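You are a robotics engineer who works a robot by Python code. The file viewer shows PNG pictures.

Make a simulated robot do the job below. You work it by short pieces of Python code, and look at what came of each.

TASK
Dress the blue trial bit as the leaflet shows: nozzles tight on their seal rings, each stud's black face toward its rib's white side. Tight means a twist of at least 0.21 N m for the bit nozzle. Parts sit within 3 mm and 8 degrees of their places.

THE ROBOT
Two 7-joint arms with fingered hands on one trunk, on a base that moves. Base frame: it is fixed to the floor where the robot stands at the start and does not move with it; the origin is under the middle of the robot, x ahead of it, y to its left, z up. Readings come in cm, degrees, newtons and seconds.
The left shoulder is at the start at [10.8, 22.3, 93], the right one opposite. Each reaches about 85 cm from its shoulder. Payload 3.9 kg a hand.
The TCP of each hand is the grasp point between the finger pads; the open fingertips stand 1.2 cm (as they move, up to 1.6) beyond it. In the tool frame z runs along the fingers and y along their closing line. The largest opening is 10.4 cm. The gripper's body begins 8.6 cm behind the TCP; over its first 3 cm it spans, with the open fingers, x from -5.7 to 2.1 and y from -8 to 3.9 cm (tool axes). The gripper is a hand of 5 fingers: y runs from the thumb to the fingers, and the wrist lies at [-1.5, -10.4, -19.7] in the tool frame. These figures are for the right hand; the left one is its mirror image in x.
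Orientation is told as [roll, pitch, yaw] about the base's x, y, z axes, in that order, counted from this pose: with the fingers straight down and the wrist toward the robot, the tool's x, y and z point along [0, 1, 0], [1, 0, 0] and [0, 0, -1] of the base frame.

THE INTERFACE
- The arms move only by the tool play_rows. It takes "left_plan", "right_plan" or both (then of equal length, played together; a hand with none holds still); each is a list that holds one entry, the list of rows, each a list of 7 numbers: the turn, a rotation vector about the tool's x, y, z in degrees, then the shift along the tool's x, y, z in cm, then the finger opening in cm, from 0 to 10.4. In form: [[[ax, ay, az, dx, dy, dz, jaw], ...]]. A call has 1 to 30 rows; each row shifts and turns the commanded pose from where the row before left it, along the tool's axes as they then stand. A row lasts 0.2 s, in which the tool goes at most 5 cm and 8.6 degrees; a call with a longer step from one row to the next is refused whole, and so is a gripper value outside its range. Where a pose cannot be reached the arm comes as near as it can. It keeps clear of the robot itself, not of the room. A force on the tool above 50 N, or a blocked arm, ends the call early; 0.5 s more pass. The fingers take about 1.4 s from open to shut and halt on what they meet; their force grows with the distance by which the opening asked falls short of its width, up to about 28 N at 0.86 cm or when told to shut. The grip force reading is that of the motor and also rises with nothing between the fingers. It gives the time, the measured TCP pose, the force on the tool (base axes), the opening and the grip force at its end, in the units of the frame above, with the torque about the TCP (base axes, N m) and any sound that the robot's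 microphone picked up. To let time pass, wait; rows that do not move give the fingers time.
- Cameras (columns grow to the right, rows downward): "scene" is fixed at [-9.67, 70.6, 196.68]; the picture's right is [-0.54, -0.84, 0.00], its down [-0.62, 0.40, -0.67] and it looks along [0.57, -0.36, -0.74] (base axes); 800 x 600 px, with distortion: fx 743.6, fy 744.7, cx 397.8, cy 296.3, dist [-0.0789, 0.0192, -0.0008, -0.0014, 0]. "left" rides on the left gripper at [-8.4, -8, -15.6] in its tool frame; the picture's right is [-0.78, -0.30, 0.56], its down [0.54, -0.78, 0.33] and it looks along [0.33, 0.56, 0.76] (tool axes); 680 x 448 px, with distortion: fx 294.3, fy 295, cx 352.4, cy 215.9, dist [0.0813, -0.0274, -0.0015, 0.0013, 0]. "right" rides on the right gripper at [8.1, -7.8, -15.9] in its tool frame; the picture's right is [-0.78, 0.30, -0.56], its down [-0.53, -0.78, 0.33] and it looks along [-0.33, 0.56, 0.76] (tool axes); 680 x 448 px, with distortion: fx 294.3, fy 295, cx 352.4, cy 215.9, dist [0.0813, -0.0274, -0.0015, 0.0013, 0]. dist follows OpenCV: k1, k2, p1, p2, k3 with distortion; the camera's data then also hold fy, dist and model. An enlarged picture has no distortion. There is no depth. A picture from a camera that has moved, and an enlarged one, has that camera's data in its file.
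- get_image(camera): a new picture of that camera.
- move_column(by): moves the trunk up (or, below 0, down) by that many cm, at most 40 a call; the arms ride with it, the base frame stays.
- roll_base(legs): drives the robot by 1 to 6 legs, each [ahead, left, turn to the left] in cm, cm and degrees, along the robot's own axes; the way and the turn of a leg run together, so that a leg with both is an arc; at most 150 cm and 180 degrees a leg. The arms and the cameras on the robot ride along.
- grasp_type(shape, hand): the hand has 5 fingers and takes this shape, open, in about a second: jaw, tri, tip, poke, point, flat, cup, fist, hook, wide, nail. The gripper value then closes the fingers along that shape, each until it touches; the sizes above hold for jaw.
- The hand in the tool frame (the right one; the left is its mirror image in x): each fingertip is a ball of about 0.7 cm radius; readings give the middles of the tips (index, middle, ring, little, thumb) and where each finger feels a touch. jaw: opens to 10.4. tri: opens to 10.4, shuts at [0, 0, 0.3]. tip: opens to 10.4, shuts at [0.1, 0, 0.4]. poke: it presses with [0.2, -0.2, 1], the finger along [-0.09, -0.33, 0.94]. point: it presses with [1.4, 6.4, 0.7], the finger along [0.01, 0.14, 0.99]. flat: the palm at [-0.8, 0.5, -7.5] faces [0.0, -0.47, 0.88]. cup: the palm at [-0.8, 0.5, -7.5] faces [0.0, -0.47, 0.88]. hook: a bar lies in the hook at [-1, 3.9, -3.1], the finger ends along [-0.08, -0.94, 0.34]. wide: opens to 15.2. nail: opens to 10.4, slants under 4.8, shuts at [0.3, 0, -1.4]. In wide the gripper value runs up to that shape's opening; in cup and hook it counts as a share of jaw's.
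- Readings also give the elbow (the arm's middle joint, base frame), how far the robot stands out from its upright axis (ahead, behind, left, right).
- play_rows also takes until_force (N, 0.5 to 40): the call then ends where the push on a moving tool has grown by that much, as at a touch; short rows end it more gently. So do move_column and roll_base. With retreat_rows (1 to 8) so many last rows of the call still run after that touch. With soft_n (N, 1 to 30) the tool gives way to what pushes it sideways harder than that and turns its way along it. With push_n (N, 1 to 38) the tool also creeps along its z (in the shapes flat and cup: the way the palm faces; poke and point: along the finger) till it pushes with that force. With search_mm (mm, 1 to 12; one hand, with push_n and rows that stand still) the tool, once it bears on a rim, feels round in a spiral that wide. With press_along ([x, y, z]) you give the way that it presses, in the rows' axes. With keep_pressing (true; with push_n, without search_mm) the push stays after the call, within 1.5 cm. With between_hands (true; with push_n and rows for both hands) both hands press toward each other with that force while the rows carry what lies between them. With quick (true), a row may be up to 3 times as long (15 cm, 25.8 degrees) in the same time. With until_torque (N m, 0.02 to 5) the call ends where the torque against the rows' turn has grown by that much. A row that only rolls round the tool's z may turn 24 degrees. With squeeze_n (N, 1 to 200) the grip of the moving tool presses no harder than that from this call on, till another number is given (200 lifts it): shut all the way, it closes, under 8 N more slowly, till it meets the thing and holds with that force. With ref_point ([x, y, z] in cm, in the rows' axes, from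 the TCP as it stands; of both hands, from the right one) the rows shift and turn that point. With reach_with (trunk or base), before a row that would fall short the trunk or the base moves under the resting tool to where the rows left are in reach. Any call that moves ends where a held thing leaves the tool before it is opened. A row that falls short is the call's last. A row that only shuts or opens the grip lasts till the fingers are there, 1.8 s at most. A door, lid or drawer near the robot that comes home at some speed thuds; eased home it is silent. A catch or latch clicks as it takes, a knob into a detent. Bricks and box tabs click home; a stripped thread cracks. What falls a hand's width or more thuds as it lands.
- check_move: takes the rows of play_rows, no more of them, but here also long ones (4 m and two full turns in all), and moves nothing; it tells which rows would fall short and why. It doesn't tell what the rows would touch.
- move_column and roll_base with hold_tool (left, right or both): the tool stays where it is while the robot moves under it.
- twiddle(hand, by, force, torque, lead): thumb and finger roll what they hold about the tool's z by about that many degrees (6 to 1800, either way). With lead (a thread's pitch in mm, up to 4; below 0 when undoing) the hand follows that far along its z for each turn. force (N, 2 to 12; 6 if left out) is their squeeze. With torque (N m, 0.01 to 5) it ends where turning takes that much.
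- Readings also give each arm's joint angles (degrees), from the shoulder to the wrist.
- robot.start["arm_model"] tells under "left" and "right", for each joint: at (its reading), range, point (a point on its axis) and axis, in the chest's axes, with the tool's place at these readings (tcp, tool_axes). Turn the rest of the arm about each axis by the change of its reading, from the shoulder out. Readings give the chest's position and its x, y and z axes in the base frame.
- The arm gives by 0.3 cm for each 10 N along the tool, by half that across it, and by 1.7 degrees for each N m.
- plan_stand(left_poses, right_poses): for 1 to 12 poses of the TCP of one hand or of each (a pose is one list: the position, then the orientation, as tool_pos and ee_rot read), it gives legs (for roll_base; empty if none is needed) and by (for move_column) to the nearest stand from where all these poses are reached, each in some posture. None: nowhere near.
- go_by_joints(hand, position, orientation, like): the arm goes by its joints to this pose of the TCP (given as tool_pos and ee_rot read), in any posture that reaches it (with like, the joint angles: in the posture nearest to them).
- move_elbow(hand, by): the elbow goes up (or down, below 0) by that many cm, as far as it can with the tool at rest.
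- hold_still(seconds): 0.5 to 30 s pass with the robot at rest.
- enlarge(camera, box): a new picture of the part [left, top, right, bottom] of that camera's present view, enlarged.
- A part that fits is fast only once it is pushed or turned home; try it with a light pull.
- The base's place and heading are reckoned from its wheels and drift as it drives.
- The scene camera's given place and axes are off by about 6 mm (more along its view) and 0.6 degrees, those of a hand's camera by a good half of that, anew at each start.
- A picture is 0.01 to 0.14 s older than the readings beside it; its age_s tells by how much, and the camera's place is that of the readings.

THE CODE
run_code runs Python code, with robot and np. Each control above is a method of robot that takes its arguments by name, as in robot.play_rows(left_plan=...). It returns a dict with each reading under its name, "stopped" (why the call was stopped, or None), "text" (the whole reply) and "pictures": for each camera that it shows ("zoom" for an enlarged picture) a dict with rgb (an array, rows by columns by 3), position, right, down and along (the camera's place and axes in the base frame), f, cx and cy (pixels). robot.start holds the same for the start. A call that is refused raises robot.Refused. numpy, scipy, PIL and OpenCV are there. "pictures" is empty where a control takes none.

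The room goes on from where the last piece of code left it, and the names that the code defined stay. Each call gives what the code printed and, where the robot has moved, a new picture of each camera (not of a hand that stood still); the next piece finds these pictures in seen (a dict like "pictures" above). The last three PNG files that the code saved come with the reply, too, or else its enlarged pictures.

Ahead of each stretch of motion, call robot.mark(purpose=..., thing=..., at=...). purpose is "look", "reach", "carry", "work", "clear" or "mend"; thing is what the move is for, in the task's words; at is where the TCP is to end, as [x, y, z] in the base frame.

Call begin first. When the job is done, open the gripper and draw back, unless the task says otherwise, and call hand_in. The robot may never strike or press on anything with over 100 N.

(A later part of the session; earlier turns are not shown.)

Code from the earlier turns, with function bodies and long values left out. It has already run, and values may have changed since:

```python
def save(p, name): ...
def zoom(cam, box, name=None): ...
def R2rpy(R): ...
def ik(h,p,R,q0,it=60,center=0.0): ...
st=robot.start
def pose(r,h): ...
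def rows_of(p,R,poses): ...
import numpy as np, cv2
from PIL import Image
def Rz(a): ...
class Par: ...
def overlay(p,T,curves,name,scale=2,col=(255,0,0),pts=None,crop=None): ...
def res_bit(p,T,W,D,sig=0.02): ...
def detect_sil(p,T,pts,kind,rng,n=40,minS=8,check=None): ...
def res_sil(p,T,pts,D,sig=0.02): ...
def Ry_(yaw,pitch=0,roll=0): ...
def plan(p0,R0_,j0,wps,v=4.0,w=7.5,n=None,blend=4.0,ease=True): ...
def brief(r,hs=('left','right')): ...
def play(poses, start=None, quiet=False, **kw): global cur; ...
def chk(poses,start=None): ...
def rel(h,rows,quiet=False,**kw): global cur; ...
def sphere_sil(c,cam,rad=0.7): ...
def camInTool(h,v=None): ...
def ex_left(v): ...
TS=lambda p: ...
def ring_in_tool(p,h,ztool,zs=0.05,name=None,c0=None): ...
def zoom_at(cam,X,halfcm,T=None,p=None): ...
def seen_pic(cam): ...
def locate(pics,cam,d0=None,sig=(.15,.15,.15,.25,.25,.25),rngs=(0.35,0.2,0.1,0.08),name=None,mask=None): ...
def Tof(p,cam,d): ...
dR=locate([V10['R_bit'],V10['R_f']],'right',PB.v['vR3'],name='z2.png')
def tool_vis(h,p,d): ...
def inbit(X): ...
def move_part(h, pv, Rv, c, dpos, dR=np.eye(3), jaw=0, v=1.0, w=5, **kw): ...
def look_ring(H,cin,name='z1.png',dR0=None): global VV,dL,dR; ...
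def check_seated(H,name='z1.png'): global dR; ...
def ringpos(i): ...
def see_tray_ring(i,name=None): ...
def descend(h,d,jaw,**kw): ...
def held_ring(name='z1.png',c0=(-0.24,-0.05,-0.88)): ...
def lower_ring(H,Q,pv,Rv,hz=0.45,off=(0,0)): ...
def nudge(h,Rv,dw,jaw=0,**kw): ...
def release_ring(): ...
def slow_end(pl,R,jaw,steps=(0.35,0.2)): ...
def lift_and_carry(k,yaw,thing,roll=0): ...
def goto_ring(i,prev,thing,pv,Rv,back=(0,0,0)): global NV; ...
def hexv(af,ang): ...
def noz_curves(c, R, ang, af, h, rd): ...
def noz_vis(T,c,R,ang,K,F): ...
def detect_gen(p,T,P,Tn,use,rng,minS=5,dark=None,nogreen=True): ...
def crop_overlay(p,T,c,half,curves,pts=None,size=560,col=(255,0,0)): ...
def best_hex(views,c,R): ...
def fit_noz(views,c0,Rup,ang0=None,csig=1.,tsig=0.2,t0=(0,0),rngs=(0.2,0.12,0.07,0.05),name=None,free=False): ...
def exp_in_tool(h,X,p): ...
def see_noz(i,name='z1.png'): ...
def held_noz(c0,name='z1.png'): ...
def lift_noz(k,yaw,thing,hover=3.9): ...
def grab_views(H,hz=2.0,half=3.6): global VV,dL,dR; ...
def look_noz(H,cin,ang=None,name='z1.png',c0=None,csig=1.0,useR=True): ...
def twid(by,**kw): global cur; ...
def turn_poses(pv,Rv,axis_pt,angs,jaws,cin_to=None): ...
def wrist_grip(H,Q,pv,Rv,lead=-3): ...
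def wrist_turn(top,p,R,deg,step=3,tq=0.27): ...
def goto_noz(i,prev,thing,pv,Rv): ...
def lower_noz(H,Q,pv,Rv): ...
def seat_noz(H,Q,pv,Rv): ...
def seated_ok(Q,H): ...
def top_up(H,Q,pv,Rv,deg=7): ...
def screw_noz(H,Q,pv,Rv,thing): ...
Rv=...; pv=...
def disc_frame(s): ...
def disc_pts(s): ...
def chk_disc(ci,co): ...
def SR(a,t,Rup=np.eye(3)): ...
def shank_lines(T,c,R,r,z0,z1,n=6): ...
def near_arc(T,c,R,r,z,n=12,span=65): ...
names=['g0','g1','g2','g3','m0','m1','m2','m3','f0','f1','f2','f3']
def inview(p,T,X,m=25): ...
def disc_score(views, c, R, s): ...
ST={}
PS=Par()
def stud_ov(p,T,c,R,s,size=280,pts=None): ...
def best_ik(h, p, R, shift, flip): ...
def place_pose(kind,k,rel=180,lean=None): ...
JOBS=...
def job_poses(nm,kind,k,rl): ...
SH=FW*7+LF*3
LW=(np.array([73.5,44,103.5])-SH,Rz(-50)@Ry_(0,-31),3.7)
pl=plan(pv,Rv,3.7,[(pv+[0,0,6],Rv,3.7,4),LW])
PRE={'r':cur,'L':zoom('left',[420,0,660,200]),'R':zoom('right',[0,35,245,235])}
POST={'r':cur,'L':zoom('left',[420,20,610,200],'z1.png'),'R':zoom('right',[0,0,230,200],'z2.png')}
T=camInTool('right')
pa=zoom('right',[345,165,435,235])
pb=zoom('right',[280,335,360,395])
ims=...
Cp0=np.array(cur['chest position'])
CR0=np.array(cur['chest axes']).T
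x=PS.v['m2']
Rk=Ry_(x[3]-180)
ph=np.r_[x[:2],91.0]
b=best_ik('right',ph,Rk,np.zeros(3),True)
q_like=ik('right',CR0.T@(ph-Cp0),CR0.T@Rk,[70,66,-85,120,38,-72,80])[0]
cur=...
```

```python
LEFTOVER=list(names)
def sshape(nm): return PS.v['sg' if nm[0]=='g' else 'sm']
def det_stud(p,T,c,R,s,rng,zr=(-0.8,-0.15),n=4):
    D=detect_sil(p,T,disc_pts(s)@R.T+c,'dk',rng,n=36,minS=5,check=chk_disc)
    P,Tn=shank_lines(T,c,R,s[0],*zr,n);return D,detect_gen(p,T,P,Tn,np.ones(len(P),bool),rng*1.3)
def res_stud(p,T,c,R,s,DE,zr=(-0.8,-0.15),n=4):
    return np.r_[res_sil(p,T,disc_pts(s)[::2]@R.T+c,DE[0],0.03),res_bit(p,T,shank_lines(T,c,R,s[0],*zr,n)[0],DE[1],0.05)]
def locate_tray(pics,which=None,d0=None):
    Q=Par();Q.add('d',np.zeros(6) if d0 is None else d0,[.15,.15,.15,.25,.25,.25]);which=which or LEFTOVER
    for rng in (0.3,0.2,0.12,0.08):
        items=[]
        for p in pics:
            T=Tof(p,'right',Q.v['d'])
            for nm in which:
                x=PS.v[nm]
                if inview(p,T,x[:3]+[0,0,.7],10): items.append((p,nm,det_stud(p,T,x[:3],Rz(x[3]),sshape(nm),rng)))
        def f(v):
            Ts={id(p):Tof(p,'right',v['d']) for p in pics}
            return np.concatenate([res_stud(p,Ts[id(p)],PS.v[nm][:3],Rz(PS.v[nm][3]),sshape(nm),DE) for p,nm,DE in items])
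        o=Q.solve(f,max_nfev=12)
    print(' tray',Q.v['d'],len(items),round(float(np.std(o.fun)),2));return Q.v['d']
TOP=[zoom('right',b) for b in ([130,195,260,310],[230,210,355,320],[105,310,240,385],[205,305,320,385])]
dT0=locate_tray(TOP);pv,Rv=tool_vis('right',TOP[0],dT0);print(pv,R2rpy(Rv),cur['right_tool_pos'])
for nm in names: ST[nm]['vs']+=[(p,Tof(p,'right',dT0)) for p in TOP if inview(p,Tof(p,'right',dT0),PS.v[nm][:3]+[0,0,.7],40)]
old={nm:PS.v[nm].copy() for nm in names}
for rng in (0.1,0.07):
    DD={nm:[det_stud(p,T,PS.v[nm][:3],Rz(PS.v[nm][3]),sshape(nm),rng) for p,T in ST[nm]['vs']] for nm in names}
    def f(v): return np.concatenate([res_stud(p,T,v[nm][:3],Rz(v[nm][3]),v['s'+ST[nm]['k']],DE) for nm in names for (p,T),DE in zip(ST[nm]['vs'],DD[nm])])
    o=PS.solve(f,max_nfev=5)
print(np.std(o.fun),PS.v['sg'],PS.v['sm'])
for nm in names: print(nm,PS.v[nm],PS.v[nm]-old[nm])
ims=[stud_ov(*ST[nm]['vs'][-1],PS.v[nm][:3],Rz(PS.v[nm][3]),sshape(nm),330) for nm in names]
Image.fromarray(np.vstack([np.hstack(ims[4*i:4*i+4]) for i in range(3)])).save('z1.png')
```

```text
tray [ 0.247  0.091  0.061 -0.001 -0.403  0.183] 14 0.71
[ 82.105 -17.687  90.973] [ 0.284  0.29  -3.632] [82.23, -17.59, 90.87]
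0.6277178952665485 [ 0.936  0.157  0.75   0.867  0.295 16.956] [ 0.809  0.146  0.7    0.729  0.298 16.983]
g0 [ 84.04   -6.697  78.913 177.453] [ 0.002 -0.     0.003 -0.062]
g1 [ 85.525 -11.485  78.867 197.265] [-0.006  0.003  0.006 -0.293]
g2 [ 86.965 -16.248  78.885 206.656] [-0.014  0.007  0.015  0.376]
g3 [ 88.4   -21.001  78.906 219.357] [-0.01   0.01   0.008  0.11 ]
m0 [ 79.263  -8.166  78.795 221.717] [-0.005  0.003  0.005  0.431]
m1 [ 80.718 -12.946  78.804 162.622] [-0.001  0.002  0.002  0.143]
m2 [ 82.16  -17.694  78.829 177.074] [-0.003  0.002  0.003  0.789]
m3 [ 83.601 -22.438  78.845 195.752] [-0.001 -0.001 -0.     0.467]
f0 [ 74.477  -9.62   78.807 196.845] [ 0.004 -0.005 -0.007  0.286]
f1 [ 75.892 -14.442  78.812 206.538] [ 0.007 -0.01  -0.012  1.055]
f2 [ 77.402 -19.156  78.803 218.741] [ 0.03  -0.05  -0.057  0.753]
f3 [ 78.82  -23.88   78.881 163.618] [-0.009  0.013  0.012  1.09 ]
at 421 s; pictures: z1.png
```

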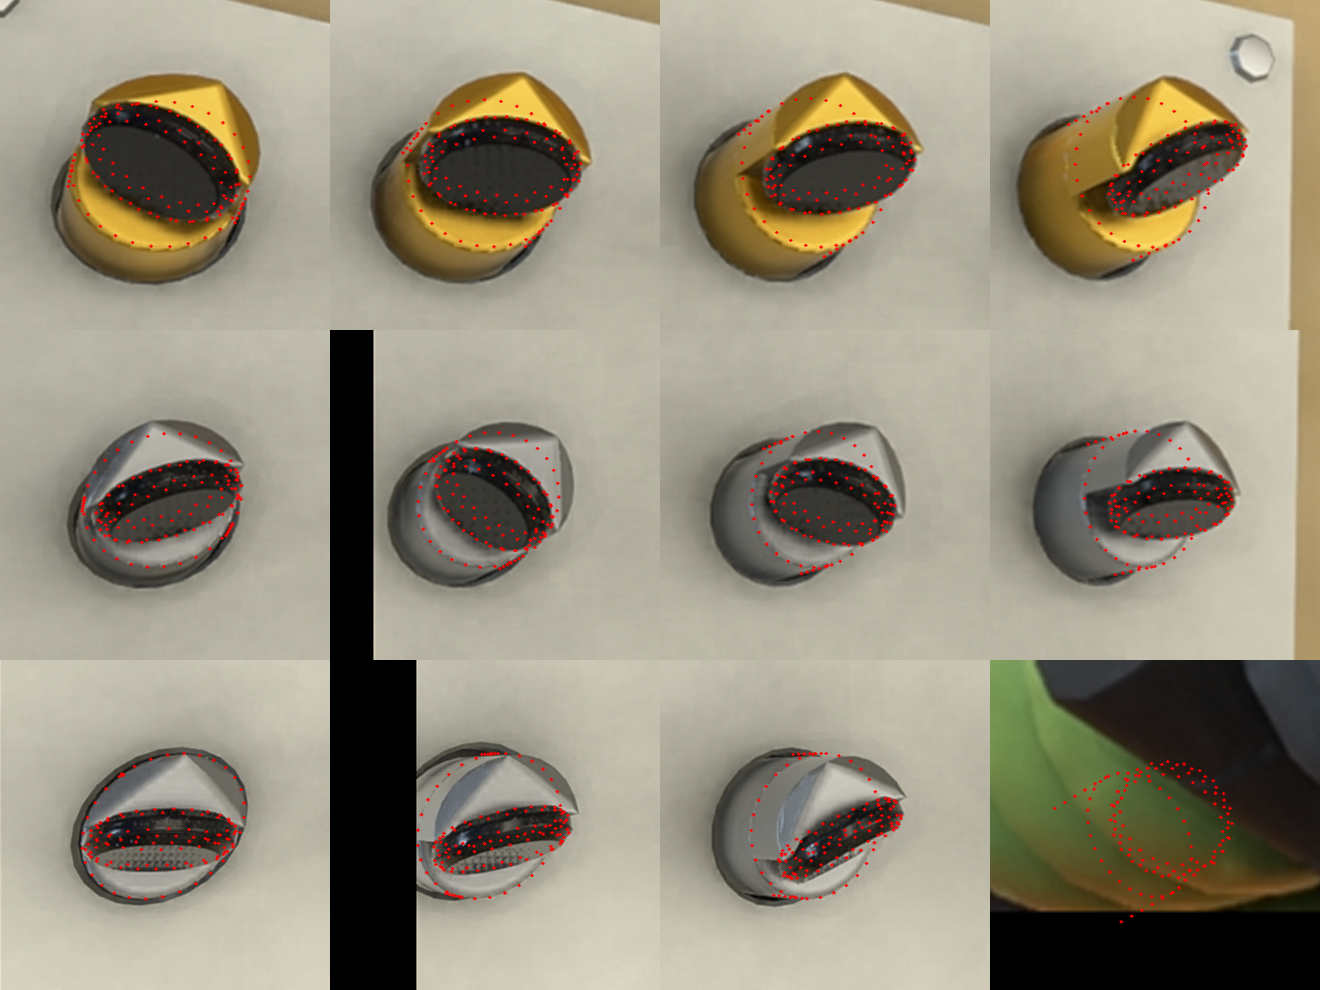

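```python
import inspect, glob, os
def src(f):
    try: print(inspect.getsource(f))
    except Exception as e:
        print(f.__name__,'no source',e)
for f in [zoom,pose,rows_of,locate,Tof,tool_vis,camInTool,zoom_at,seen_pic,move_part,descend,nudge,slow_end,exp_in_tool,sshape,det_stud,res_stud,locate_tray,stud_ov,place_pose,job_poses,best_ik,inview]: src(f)
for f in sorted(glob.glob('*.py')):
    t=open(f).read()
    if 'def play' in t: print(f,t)
```

```text
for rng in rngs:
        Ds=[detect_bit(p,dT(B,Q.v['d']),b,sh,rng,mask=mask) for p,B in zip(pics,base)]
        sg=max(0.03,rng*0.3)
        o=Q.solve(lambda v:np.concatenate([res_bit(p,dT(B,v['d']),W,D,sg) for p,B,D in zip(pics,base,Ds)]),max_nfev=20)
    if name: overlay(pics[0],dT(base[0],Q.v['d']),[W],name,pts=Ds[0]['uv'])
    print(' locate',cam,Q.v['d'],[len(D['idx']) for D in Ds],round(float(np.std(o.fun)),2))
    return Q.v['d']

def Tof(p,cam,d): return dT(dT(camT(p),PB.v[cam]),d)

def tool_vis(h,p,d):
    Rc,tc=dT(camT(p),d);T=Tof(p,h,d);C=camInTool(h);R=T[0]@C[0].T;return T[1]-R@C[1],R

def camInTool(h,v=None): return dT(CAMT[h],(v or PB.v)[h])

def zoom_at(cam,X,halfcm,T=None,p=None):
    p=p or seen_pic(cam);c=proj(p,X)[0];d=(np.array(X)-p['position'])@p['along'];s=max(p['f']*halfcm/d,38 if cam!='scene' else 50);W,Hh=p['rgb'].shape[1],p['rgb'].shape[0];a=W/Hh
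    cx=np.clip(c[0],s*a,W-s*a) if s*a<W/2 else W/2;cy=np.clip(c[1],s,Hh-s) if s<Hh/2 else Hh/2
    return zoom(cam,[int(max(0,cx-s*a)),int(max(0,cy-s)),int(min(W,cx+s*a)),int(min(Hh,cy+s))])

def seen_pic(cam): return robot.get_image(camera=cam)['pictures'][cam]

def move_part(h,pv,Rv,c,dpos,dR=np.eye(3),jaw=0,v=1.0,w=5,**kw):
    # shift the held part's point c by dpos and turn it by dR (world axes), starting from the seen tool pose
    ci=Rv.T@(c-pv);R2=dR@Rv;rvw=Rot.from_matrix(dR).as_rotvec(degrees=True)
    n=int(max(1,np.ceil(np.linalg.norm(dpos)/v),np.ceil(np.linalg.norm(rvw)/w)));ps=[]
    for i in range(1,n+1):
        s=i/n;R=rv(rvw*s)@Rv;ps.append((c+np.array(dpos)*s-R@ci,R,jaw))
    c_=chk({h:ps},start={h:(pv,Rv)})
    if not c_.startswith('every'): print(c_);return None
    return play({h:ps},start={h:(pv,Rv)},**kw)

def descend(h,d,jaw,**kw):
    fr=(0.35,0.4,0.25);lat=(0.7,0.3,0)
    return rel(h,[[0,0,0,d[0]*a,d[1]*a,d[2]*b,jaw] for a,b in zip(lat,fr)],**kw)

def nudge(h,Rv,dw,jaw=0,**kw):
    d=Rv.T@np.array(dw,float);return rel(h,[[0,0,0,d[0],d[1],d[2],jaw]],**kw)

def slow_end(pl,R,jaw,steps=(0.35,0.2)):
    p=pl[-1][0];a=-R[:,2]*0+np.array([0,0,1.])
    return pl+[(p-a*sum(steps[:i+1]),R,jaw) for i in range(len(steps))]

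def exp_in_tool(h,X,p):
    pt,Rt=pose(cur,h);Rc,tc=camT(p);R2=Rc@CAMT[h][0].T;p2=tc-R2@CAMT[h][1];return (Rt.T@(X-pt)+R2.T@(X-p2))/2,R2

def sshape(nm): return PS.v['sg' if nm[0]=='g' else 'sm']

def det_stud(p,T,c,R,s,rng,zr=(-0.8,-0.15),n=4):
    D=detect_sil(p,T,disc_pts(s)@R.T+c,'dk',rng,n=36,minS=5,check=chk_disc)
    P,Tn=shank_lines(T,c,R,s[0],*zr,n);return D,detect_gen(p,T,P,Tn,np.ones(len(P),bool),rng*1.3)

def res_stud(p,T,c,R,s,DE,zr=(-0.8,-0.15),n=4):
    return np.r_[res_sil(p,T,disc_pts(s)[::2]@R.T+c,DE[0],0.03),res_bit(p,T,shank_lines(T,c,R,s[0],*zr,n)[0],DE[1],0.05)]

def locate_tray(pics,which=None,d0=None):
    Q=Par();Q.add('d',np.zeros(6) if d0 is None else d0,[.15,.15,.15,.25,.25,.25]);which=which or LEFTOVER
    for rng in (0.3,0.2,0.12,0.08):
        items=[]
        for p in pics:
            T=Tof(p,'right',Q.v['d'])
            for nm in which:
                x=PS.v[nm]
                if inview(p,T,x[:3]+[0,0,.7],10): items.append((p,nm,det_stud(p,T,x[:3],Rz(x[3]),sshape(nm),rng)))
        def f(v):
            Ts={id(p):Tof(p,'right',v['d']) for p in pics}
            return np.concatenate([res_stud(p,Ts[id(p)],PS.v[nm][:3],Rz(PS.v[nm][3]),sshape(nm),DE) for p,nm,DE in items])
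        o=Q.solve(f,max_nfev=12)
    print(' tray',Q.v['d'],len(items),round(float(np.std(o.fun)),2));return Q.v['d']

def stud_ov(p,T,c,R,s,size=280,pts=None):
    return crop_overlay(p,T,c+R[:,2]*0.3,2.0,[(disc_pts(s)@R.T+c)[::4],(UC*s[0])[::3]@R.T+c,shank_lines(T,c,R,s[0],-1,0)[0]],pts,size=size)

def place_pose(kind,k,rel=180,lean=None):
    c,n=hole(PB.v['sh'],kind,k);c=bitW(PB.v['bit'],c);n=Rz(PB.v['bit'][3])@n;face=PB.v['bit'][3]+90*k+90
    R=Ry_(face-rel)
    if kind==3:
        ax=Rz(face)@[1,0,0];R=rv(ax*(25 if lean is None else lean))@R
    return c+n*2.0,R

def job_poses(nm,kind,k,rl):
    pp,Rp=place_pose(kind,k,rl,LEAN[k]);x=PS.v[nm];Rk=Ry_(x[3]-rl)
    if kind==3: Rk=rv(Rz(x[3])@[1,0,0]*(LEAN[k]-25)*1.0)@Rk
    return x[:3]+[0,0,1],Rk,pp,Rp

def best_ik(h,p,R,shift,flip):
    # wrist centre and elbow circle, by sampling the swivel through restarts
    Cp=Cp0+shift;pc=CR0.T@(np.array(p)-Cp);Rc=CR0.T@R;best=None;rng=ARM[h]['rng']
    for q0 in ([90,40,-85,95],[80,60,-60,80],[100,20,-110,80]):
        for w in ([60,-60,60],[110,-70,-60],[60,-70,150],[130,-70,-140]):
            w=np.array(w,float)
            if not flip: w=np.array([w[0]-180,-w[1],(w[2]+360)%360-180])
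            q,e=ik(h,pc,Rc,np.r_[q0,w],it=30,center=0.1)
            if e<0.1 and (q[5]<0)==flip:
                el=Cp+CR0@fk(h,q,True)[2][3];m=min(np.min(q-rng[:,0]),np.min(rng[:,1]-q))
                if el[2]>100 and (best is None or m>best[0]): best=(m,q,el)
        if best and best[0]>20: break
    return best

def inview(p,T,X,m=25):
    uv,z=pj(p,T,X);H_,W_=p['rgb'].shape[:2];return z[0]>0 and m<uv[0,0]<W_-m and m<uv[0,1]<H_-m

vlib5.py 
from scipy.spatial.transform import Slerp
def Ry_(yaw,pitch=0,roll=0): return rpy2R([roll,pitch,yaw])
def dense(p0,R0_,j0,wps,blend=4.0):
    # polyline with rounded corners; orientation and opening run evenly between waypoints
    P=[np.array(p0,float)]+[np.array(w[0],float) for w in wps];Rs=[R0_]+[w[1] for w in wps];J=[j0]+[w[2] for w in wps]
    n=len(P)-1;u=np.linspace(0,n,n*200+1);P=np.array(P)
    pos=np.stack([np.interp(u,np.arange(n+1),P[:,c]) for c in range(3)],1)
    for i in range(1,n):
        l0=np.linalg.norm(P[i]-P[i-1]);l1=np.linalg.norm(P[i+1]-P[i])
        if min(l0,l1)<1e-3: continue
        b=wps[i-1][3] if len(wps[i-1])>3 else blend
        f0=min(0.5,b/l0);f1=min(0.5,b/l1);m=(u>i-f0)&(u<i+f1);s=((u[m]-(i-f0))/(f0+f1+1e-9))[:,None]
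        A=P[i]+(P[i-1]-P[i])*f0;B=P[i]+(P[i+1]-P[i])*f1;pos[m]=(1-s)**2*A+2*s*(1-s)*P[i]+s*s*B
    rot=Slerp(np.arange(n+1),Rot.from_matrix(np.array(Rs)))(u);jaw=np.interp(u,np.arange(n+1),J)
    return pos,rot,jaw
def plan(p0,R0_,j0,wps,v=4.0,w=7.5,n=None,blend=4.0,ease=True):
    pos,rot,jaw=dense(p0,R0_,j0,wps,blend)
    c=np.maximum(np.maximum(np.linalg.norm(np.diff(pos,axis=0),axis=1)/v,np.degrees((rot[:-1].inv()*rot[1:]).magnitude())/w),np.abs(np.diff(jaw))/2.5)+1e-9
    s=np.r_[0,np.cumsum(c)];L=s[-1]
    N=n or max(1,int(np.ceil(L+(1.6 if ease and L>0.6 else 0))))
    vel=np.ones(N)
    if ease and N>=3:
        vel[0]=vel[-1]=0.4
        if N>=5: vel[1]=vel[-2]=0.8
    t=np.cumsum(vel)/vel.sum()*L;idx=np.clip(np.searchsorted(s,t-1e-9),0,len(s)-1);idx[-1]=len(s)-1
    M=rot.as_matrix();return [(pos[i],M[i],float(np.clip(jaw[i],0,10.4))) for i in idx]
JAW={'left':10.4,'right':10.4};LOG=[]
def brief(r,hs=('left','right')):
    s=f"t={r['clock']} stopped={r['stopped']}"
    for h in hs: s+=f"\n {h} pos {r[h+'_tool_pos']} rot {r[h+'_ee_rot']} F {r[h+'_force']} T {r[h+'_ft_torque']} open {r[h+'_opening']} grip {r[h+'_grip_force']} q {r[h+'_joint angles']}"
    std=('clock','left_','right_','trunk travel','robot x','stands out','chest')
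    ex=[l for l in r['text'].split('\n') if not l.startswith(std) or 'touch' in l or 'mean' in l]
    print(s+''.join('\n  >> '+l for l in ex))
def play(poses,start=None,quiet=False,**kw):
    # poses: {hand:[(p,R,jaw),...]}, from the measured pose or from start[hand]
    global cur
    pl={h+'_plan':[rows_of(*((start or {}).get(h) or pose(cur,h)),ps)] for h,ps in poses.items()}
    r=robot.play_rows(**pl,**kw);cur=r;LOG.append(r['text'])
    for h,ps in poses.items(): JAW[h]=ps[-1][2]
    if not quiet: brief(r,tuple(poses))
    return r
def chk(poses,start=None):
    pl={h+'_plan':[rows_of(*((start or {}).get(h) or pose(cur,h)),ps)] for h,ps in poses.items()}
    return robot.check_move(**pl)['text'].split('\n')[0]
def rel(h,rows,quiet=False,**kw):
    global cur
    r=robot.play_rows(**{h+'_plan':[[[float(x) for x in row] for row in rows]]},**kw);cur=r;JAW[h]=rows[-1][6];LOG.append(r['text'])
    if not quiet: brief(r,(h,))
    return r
at 421 s; pictures: none, as the robot has not moved
```

```python
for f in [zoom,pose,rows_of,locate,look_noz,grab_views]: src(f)
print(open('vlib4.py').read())
a=seen_pic('right');b=seen_pic('left');c=seen_pic('scene')
save(a,'a.png');save(b,'b.png');save(c,'c.png')
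```

```text
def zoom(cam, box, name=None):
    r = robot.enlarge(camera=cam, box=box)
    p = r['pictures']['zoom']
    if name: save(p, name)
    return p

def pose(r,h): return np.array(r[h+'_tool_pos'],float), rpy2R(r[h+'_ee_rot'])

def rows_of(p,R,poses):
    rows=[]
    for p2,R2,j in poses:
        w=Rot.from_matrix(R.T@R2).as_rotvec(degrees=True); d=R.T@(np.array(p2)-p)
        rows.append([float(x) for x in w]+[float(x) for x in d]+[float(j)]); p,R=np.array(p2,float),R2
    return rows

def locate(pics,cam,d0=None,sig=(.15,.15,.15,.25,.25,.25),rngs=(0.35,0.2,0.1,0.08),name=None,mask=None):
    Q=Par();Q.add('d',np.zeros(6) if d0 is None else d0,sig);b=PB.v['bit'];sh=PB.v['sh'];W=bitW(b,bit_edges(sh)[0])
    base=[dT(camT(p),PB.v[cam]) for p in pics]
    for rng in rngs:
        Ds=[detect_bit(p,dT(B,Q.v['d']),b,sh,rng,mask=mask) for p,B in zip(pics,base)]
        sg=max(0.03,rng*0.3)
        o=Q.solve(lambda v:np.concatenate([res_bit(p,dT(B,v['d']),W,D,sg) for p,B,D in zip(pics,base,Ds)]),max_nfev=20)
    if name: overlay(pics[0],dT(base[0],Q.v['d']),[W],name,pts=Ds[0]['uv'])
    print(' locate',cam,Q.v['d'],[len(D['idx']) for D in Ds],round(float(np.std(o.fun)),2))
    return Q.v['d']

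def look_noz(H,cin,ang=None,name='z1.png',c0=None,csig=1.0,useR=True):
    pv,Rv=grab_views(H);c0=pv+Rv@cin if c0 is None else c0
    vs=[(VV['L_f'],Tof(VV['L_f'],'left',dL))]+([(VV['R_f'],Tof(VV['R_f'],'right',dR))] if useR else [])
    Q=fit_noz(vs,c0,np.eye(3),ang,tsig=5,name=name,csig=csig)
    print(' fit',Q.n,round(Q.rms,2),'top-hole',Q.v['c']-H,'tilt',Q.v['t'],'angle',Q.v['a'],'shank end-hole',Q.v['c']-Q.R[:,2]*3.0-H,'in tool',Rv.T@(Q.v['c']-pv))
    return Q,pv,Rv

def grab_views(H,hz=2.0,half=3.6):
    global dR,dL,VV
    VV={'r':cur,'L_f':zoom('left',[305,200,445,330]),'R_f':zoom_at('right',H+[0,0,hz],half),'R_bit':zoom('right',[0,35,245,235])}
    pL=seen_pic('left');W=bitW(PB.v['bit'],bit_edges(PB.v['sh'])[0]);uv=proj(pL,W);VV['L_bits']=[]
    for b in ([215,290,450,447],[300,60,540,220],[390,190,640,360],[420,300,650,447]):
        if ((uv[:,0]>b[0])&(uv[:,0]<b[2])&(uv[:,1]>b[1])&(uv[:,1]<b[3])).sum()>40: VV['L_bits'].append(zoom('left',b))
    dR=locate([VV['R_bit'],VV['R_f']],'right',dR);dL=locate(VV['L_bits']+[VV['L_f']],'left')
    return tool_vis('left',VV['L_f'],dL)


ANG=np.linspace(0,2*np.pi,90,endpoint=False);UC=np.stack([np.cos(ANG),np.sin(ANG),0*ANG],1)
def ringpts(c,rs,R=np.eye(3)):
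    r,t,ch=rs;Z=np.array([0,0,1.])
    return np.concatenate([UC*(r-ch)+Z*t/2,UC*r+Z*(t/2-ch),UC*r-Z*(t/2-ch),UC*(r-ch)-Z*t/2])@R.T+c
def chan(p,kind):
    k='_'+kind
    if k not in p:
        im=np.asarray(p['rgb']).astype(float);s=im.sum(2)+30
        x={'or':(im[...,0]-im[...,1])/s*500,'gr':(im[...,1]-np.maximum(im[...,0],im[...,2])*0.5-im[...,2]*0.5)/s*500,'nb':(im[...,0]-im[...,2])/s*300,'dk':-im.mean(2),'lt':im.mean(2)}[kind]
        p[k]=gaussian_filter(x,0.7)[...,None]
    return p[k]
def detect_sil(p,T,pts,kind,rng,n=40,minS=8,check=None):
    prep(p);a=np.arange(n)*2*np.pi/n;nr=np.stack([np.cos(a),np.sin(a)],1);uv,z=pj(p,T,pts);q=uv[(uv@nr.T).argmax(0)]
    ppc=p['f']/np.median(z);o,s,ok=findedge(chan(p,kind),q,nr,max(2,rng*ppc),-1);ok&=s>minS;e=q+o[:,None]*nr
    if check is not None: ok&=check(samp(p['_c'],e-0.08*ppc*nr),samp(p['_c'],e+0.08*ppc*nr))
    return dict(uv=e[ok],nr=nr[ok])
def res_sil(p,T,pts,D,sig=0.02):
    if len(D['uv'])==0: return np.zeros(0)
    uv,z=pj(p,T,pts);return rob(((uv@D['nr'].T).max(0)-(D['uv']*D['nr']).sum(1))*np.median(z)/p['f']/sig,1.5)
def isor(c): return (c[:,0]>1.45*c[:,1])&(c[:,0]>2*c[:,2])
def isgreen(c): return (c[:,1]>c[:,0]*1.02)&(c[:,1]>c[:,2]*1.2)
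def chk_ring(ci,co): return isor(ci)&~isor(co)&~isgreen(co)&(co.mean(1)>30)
at 421 s; pictures: a.png, b.png, c.png
```

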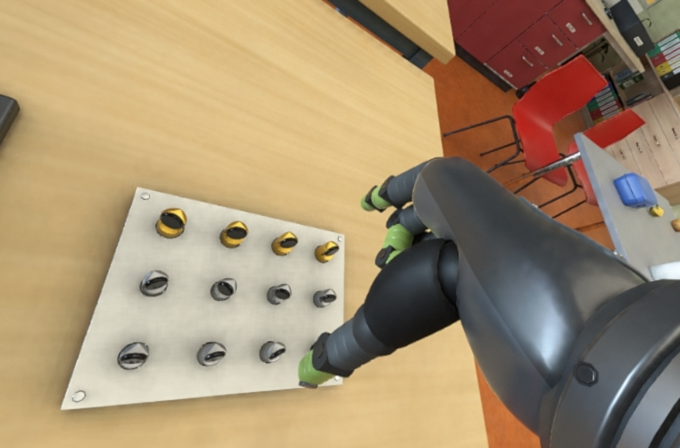

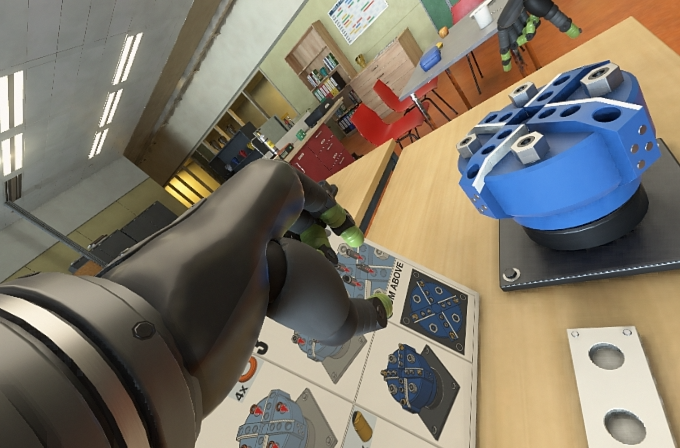

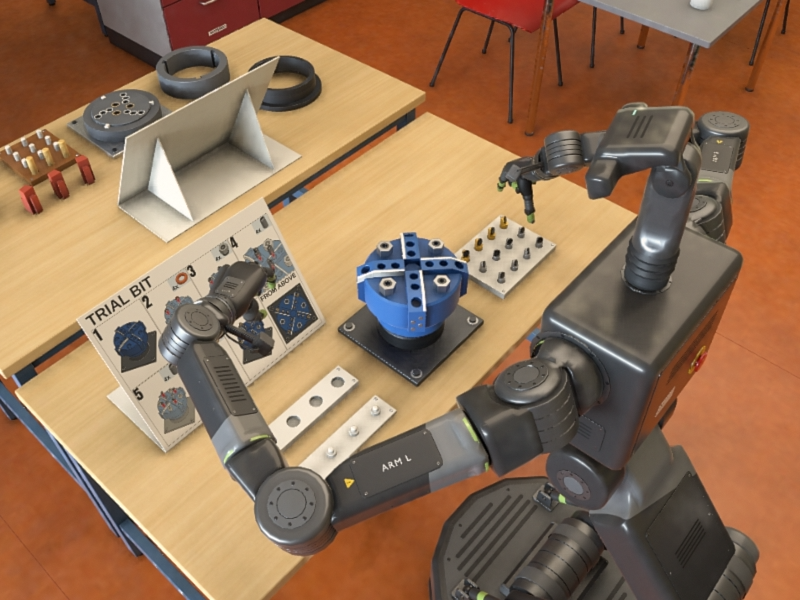

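```python
a=zoom('right',[110,255,260,380],'a.png')
b=zoom('right',[140,195,350,320],'b.png')
c=zoom('scene',[75,195,330,455],'c.png')
print(cur['text'])
print(JOBS,LEFTOVER,pv,R2rpy(Rv))
```

```text
clock: 420.9
left_tool_pos: [73.58, 43.94, 103.73]
left_ee_rot: [0.4, -31.1, -50.8]
left_force: [0.3, -0.9, 0.0]
left_ft_torque: [0.07, -0.01, 0.0]
left_opening: 3.59
left_grip_force: 0.1
left_shape: tip
left_fingertips: [[-0.05, 2.52, 0.43], [0.88, -0.41, -4.73], [2.48, -0.7, -5.59], [3.63, -0.84, -6.16], [-0.02, -2.68, 0.35]]
left_joint angles: [67.5, 64.8, -56.2, 85.7, 135.3, -58.3, -63.1]
left_elbow: [32.63, 58.08, 110.49]
right_tool_pos: [82.23, -17.59, 90.87]
right_ee_rot: [-0.2, 0.2, -3.7]
right_force: [-0.1, -0.6, -0.1]
right_ft_torque: [-0.03, 0.01, 0.01]
right_opening: 10.4
right_grip_force: 0.1
right_shape: tip
right_fingertips: [[-0.02, 5.75, 0.12], [-0.89, -0.38, -4.73], [-2.52, -0.8, -5.52], [-3.74, -0.78, -6.13], [-0.09, -5.95, 0.23]]
right_joint angles: [68.4, 77.3, -74.2, 125.2, 45.8, -74.0, 73.8]
right_elbow: [56.87, -44.62, 112.95]
trunk travel left (down, up): [-27.5, 11.6]
robot x, y, heading: [31.2, 3.95, 16.5]
stands out: [57.2, 38.0, 58.1, 60.8]
chest position: [29.39, 3.46, 116.23]
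chest axes: [[0.958, 0.2825, -0.0487], [-0.2829, 0.9592, -0.0001], [0.0467, 0.0138, 0.9988]]
[('m2', 1, 1, 180), ('f0', 1, 2, 180), ('m0', 1, 3, 180), ('m1', 1, 0, 0), ('f1', 2, 2, 180), ('m3', 2, 1, 180), ('f2', 2, 3, 180), ('f3', 2, 0, 0), ('g2', 3, 2, 180), ('g1', 3, 1, 180), ('g3', 3, 3, 180), ('g0', 3, 0, 0)] ['g0', 'g1', 'g2', 'g3', 'm0', 'm1', 'm2', 'm3', 'f0', 'f1', 'f2', 'f3'] [ 82.105 -17.687  90.973] [ 0.284  0.29  -3.632]
at 421 s; pictures: a.png, b.png, c.png
```

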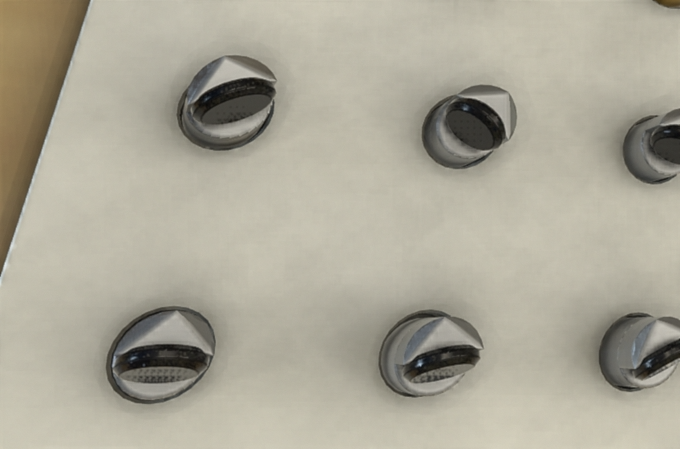

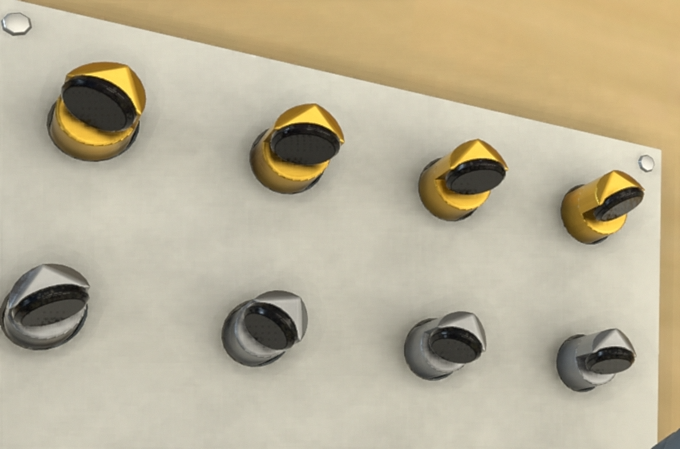

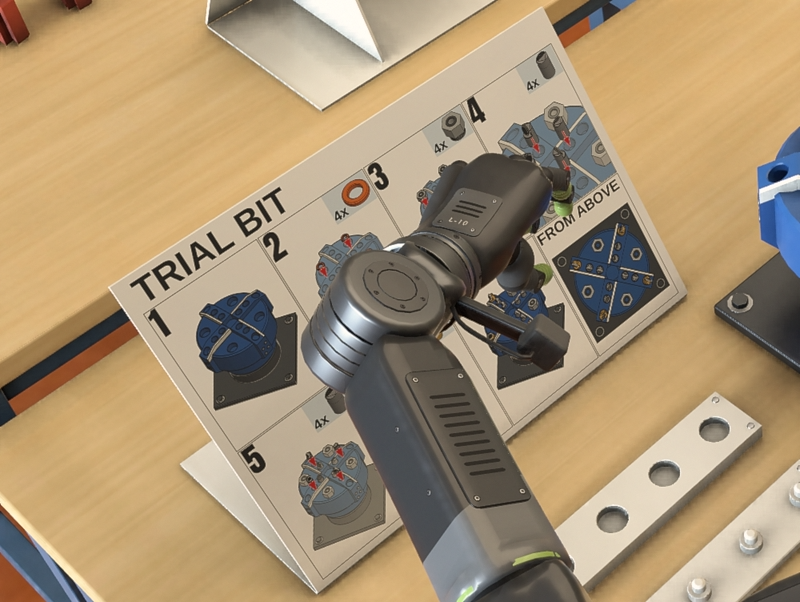

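```python
TIPC=np.array([-0.02,-0.1,0.38])
def grip_pose(job,hz=0.62):
    nm=job[0];x=PS.v[nm];_,Rk,_,_=job_poses(*job);fd=Rz(x[3])@[1,0,0]
    cx=-0.22 if nm[0]!='g' else -0.27
    return x[:3]+[0,0,hz]+fd*cx-Rk@TIPC,Rk
job=JOBS[0];pg,Rg=grip_pose(job);print(pg,R2rpy(Rg))
robot.mark(purpose='reach',thing='first inner grey stud',at=[float(v) for v in pg])
pl=plan(pv,Rv,10.4,[(pg+[0,0,5.0],Rg,3.0),(pg+[0,0,2.4],Rg,3.0)],v=2.0)
print(len(pl),chk({'right':pl},{'right':(pv,Rv)}))
play({'right':pl},{'right':(pv,Rv)})
def tray_look(d0=None,name=None):
    global dR,TV
    TV=[zoom('right',[190,190,400,330]),zoom('right',[40,130,300,300]),zoom('right',[150,290,390,447])]
    dR=locate_tray(TV,d0=d0);p,R=tool_vis('right',TV[0],dR)
    return p,R
pv,Rv=tray_look()
print(pv,R2rpy(Rv),'to go',Rv.T@(pg-pv),cur['right_fingertips'])
T=Tof(TV[0],'right',dR);x=PS.v[job[0]]
Image.fromarray(stud_ov(TV[0],T,x[:3],Rz(x[3]),sshape(job[0]),size=600)).save('z1.png');save(TV[0],'z2.png')
```

```text
[ 82.481 -17.69   79.829] [ 0.     0.    -2.926]
7 every row is in reach
t=423.3 stopped=None
 right pos [82.49, -17.79, 82.25] rot [-0.4, -0.3, -3.1] F [-0.2, -0.2, -1.1] T [0.02, -0.03, 0.0] open 2.95 grip 0.1 q [62.9, 74.1, -83.8, 119.5, 32.9, -64.2, 80.8]
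  >> right joints allow a turn about the tool's z of: [110.0, -220.0]
 tray [-0.052  0.132 -0.022  0.166 -0.067  0.05 ] 13 0.64
[ 82.424 -17.757  82.218] [-0.355 -0.318 -2.941] to go [0.084 0.04  2.389] [[0.05, 2.2, 0.39], [-0.79, -0.39, -4.7], [-2.46, -0.63, -5.47], [-3.59, -0.8, -6.18], [0.03, -2.34, 0.39]]
at 423 s; pictures: scene, right, z1.png, z2.png
```

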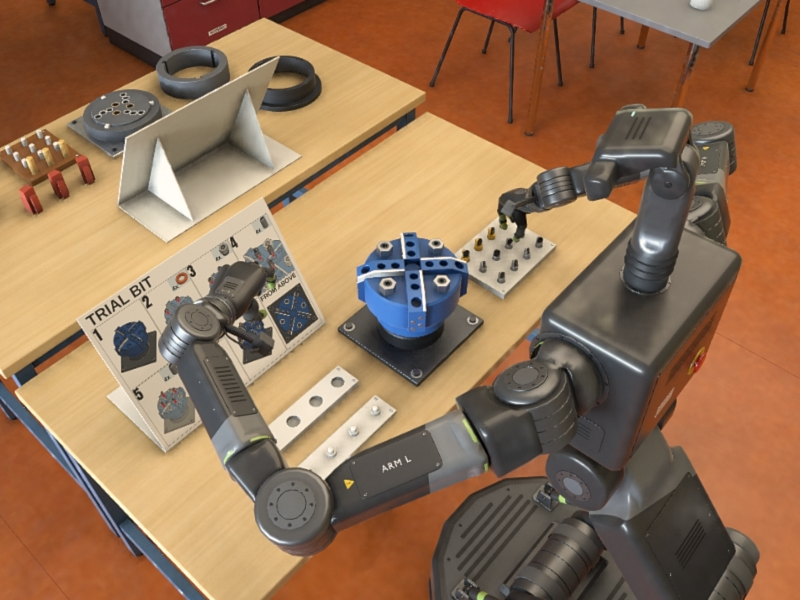

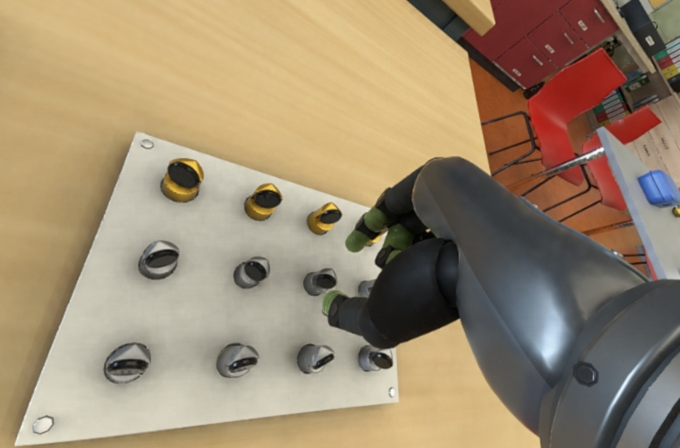

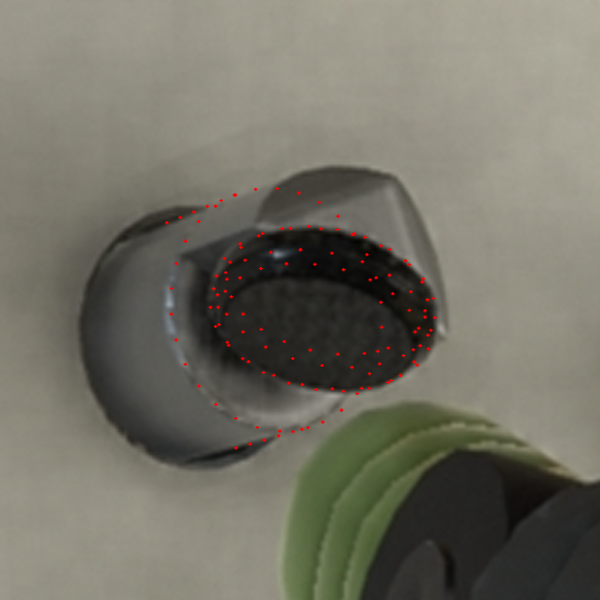

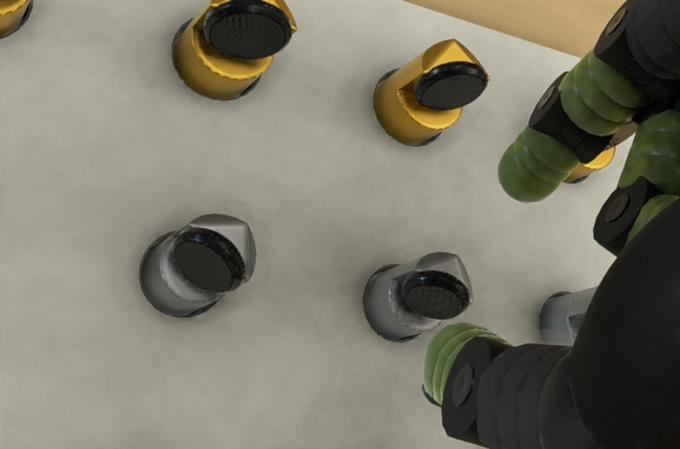

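```python
d=Rv.T@(pg-pv)
descend('right',d*[0.8,0.8,1],3.0,until_force=4)
pv,Rv=tray_look(dR)
print(pv,R2rpy(Rv),'to go',Rv.T@(pg-pv),cur['right_fingertips'])
T=Tof(TV[0],'right',dR);x=PS.v[job[0]]
f=zoom('right',[270,215,385,320]);T=Tof(f,'right',dR)
tips=[pv+Rv@np.array(cur['right_fingertips'][i]) for i in (0,4)]
overlay(f,T,[sphere_sil(t,T[1]) for t in tips]+[(disc_pts(sshape(job[0]))@Rz(x[3]).T+x[:3])[::4]],'z1.png',scale=1.5);save(f,'z2.png')
```

```text
t=424.6 stopped=None
 right pos [82.61, -17.78, 79.94] rot [-0.4, -0.3, -3.1] F [0.3, 0.3, 0.0] T [-0.03, 0.03, 0.01] open 2.93 grip 0.0 q [60.3, 72.5, -84.6, 117.1, 29.8, -62.3, 82.7]
  >> right joints allow a turn about the tool's z of: [110.0, -40.0]
 tray [-0.022  0.191 -0.044  0.112 -0.16   0.153] 10 0.63
[ 82.543 -17.682  79.946] [-0.299 -0.263 -2.914] to go [-0.01  -0.062  0.117] [[0.05, 2.2, 0.39], [-0.79, -0.39, -4.7], [-2.46, -0.63, -5.47], [-3.59, -0.8, -6.18], [0.03, -2.34, 0.39]]
at 425 s; pictures: scene, right, z1.png, z2.png
```

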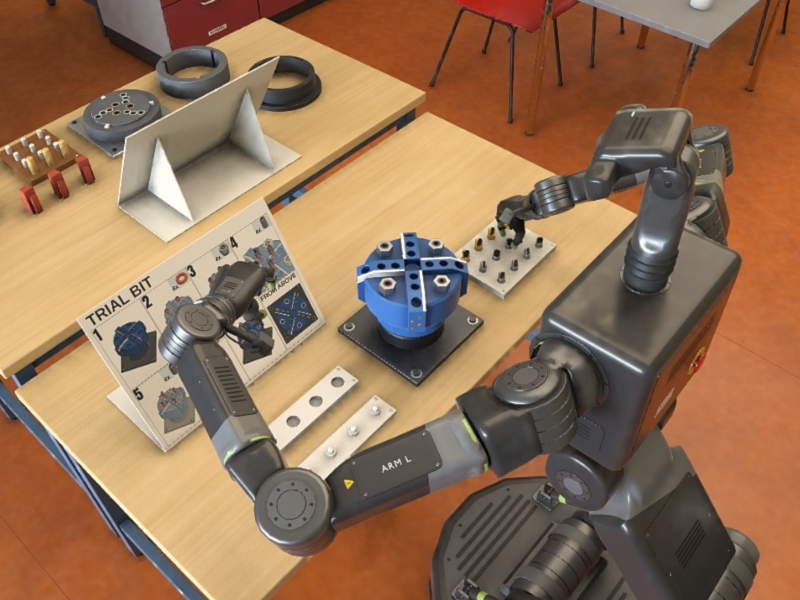

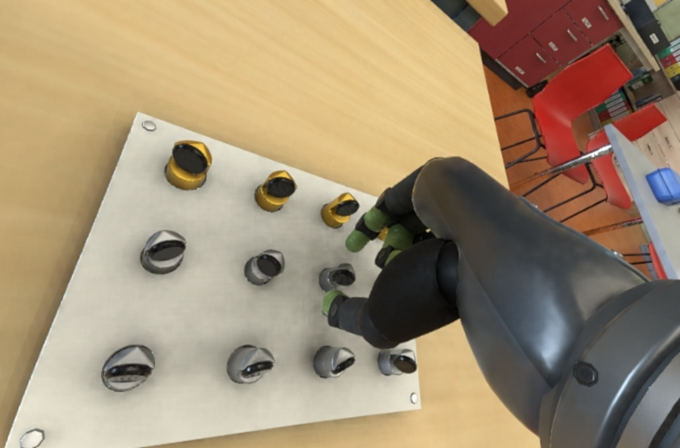

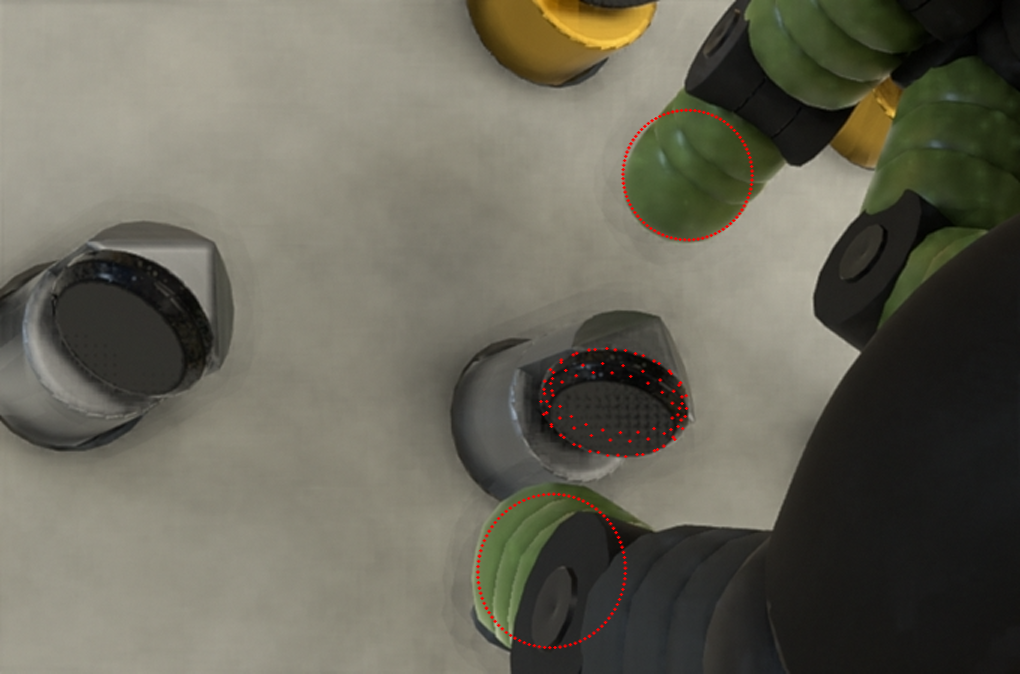

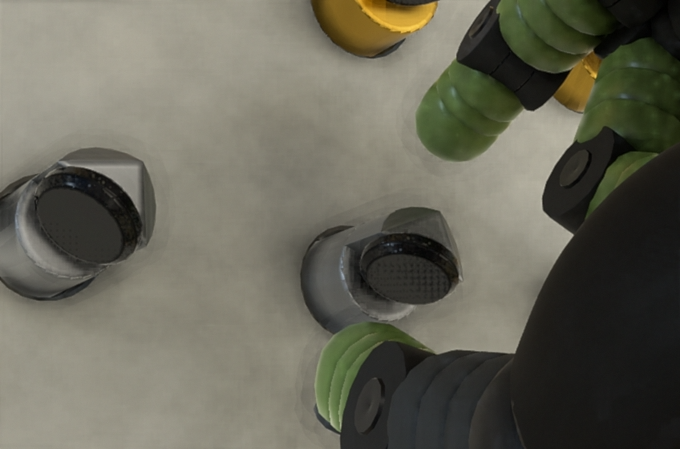

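```python
rel('right',[[0,0,0,0,-0.04,0.12,2.6],[0,0,0,0,0,0,0]],squeeze_n=12)
print(cur['right_fingertips'])
pv,Rv=tray_look(dR)
print(pv,R2rpy(Rv),'to go',Rv.T@(pg-pv))
f=zoom('right',[270,215,385,320]);T=Tof(f,'right',dR)
tips=[pv+Rv@np.array(cur['right_fingertips'][i]) for i in (0,4)]
overlay(f,T,[sphere_sil(t,T[1]) for t in tips]+[(disc_pts(sshape(job[0]))@Rz(x[3]).T+x[:3])[::4]],'z1.png',scale=1.5);save(f,'z2.png')
```

```text
t=426.5 stopped=None
 right pos [82.49, -17.76, 79.76] rot [-0.4, -0.3, -3.1] F [-0.2, 0.2, 0.7] T [0.0, 0.01, -0.03] open 0.69 grip 12.0 q [60.1, 72.4, -84.6, 117.1, 29.5, -62.2, 82.9]
  >> right_touch: [[0.16, 0.51, 0.43], -, -, -, [0.1, -0.57, 0.35]]
  >> right joints allow a turn about the tool's z of: [110.0, -40.0]
[[0.32, 0.9, 0.44], [-0.89, -0.38, -5.31], [-2.49, -0.69, -6.08], [-3.6, -0.77, -6.7], [-0.06, -1.02, 0.31]]
 tray [ 0.005  0.113 -0.076  0.089 -0.143  0.134] 9 0.64
[ 82.495 -17.679  79.799] [-0.242 -0.308 -2.928] to go [-0.012 -0.014 -0.03 ]
at 427 s; pictures: scene, right, z1.png, z2.png
```

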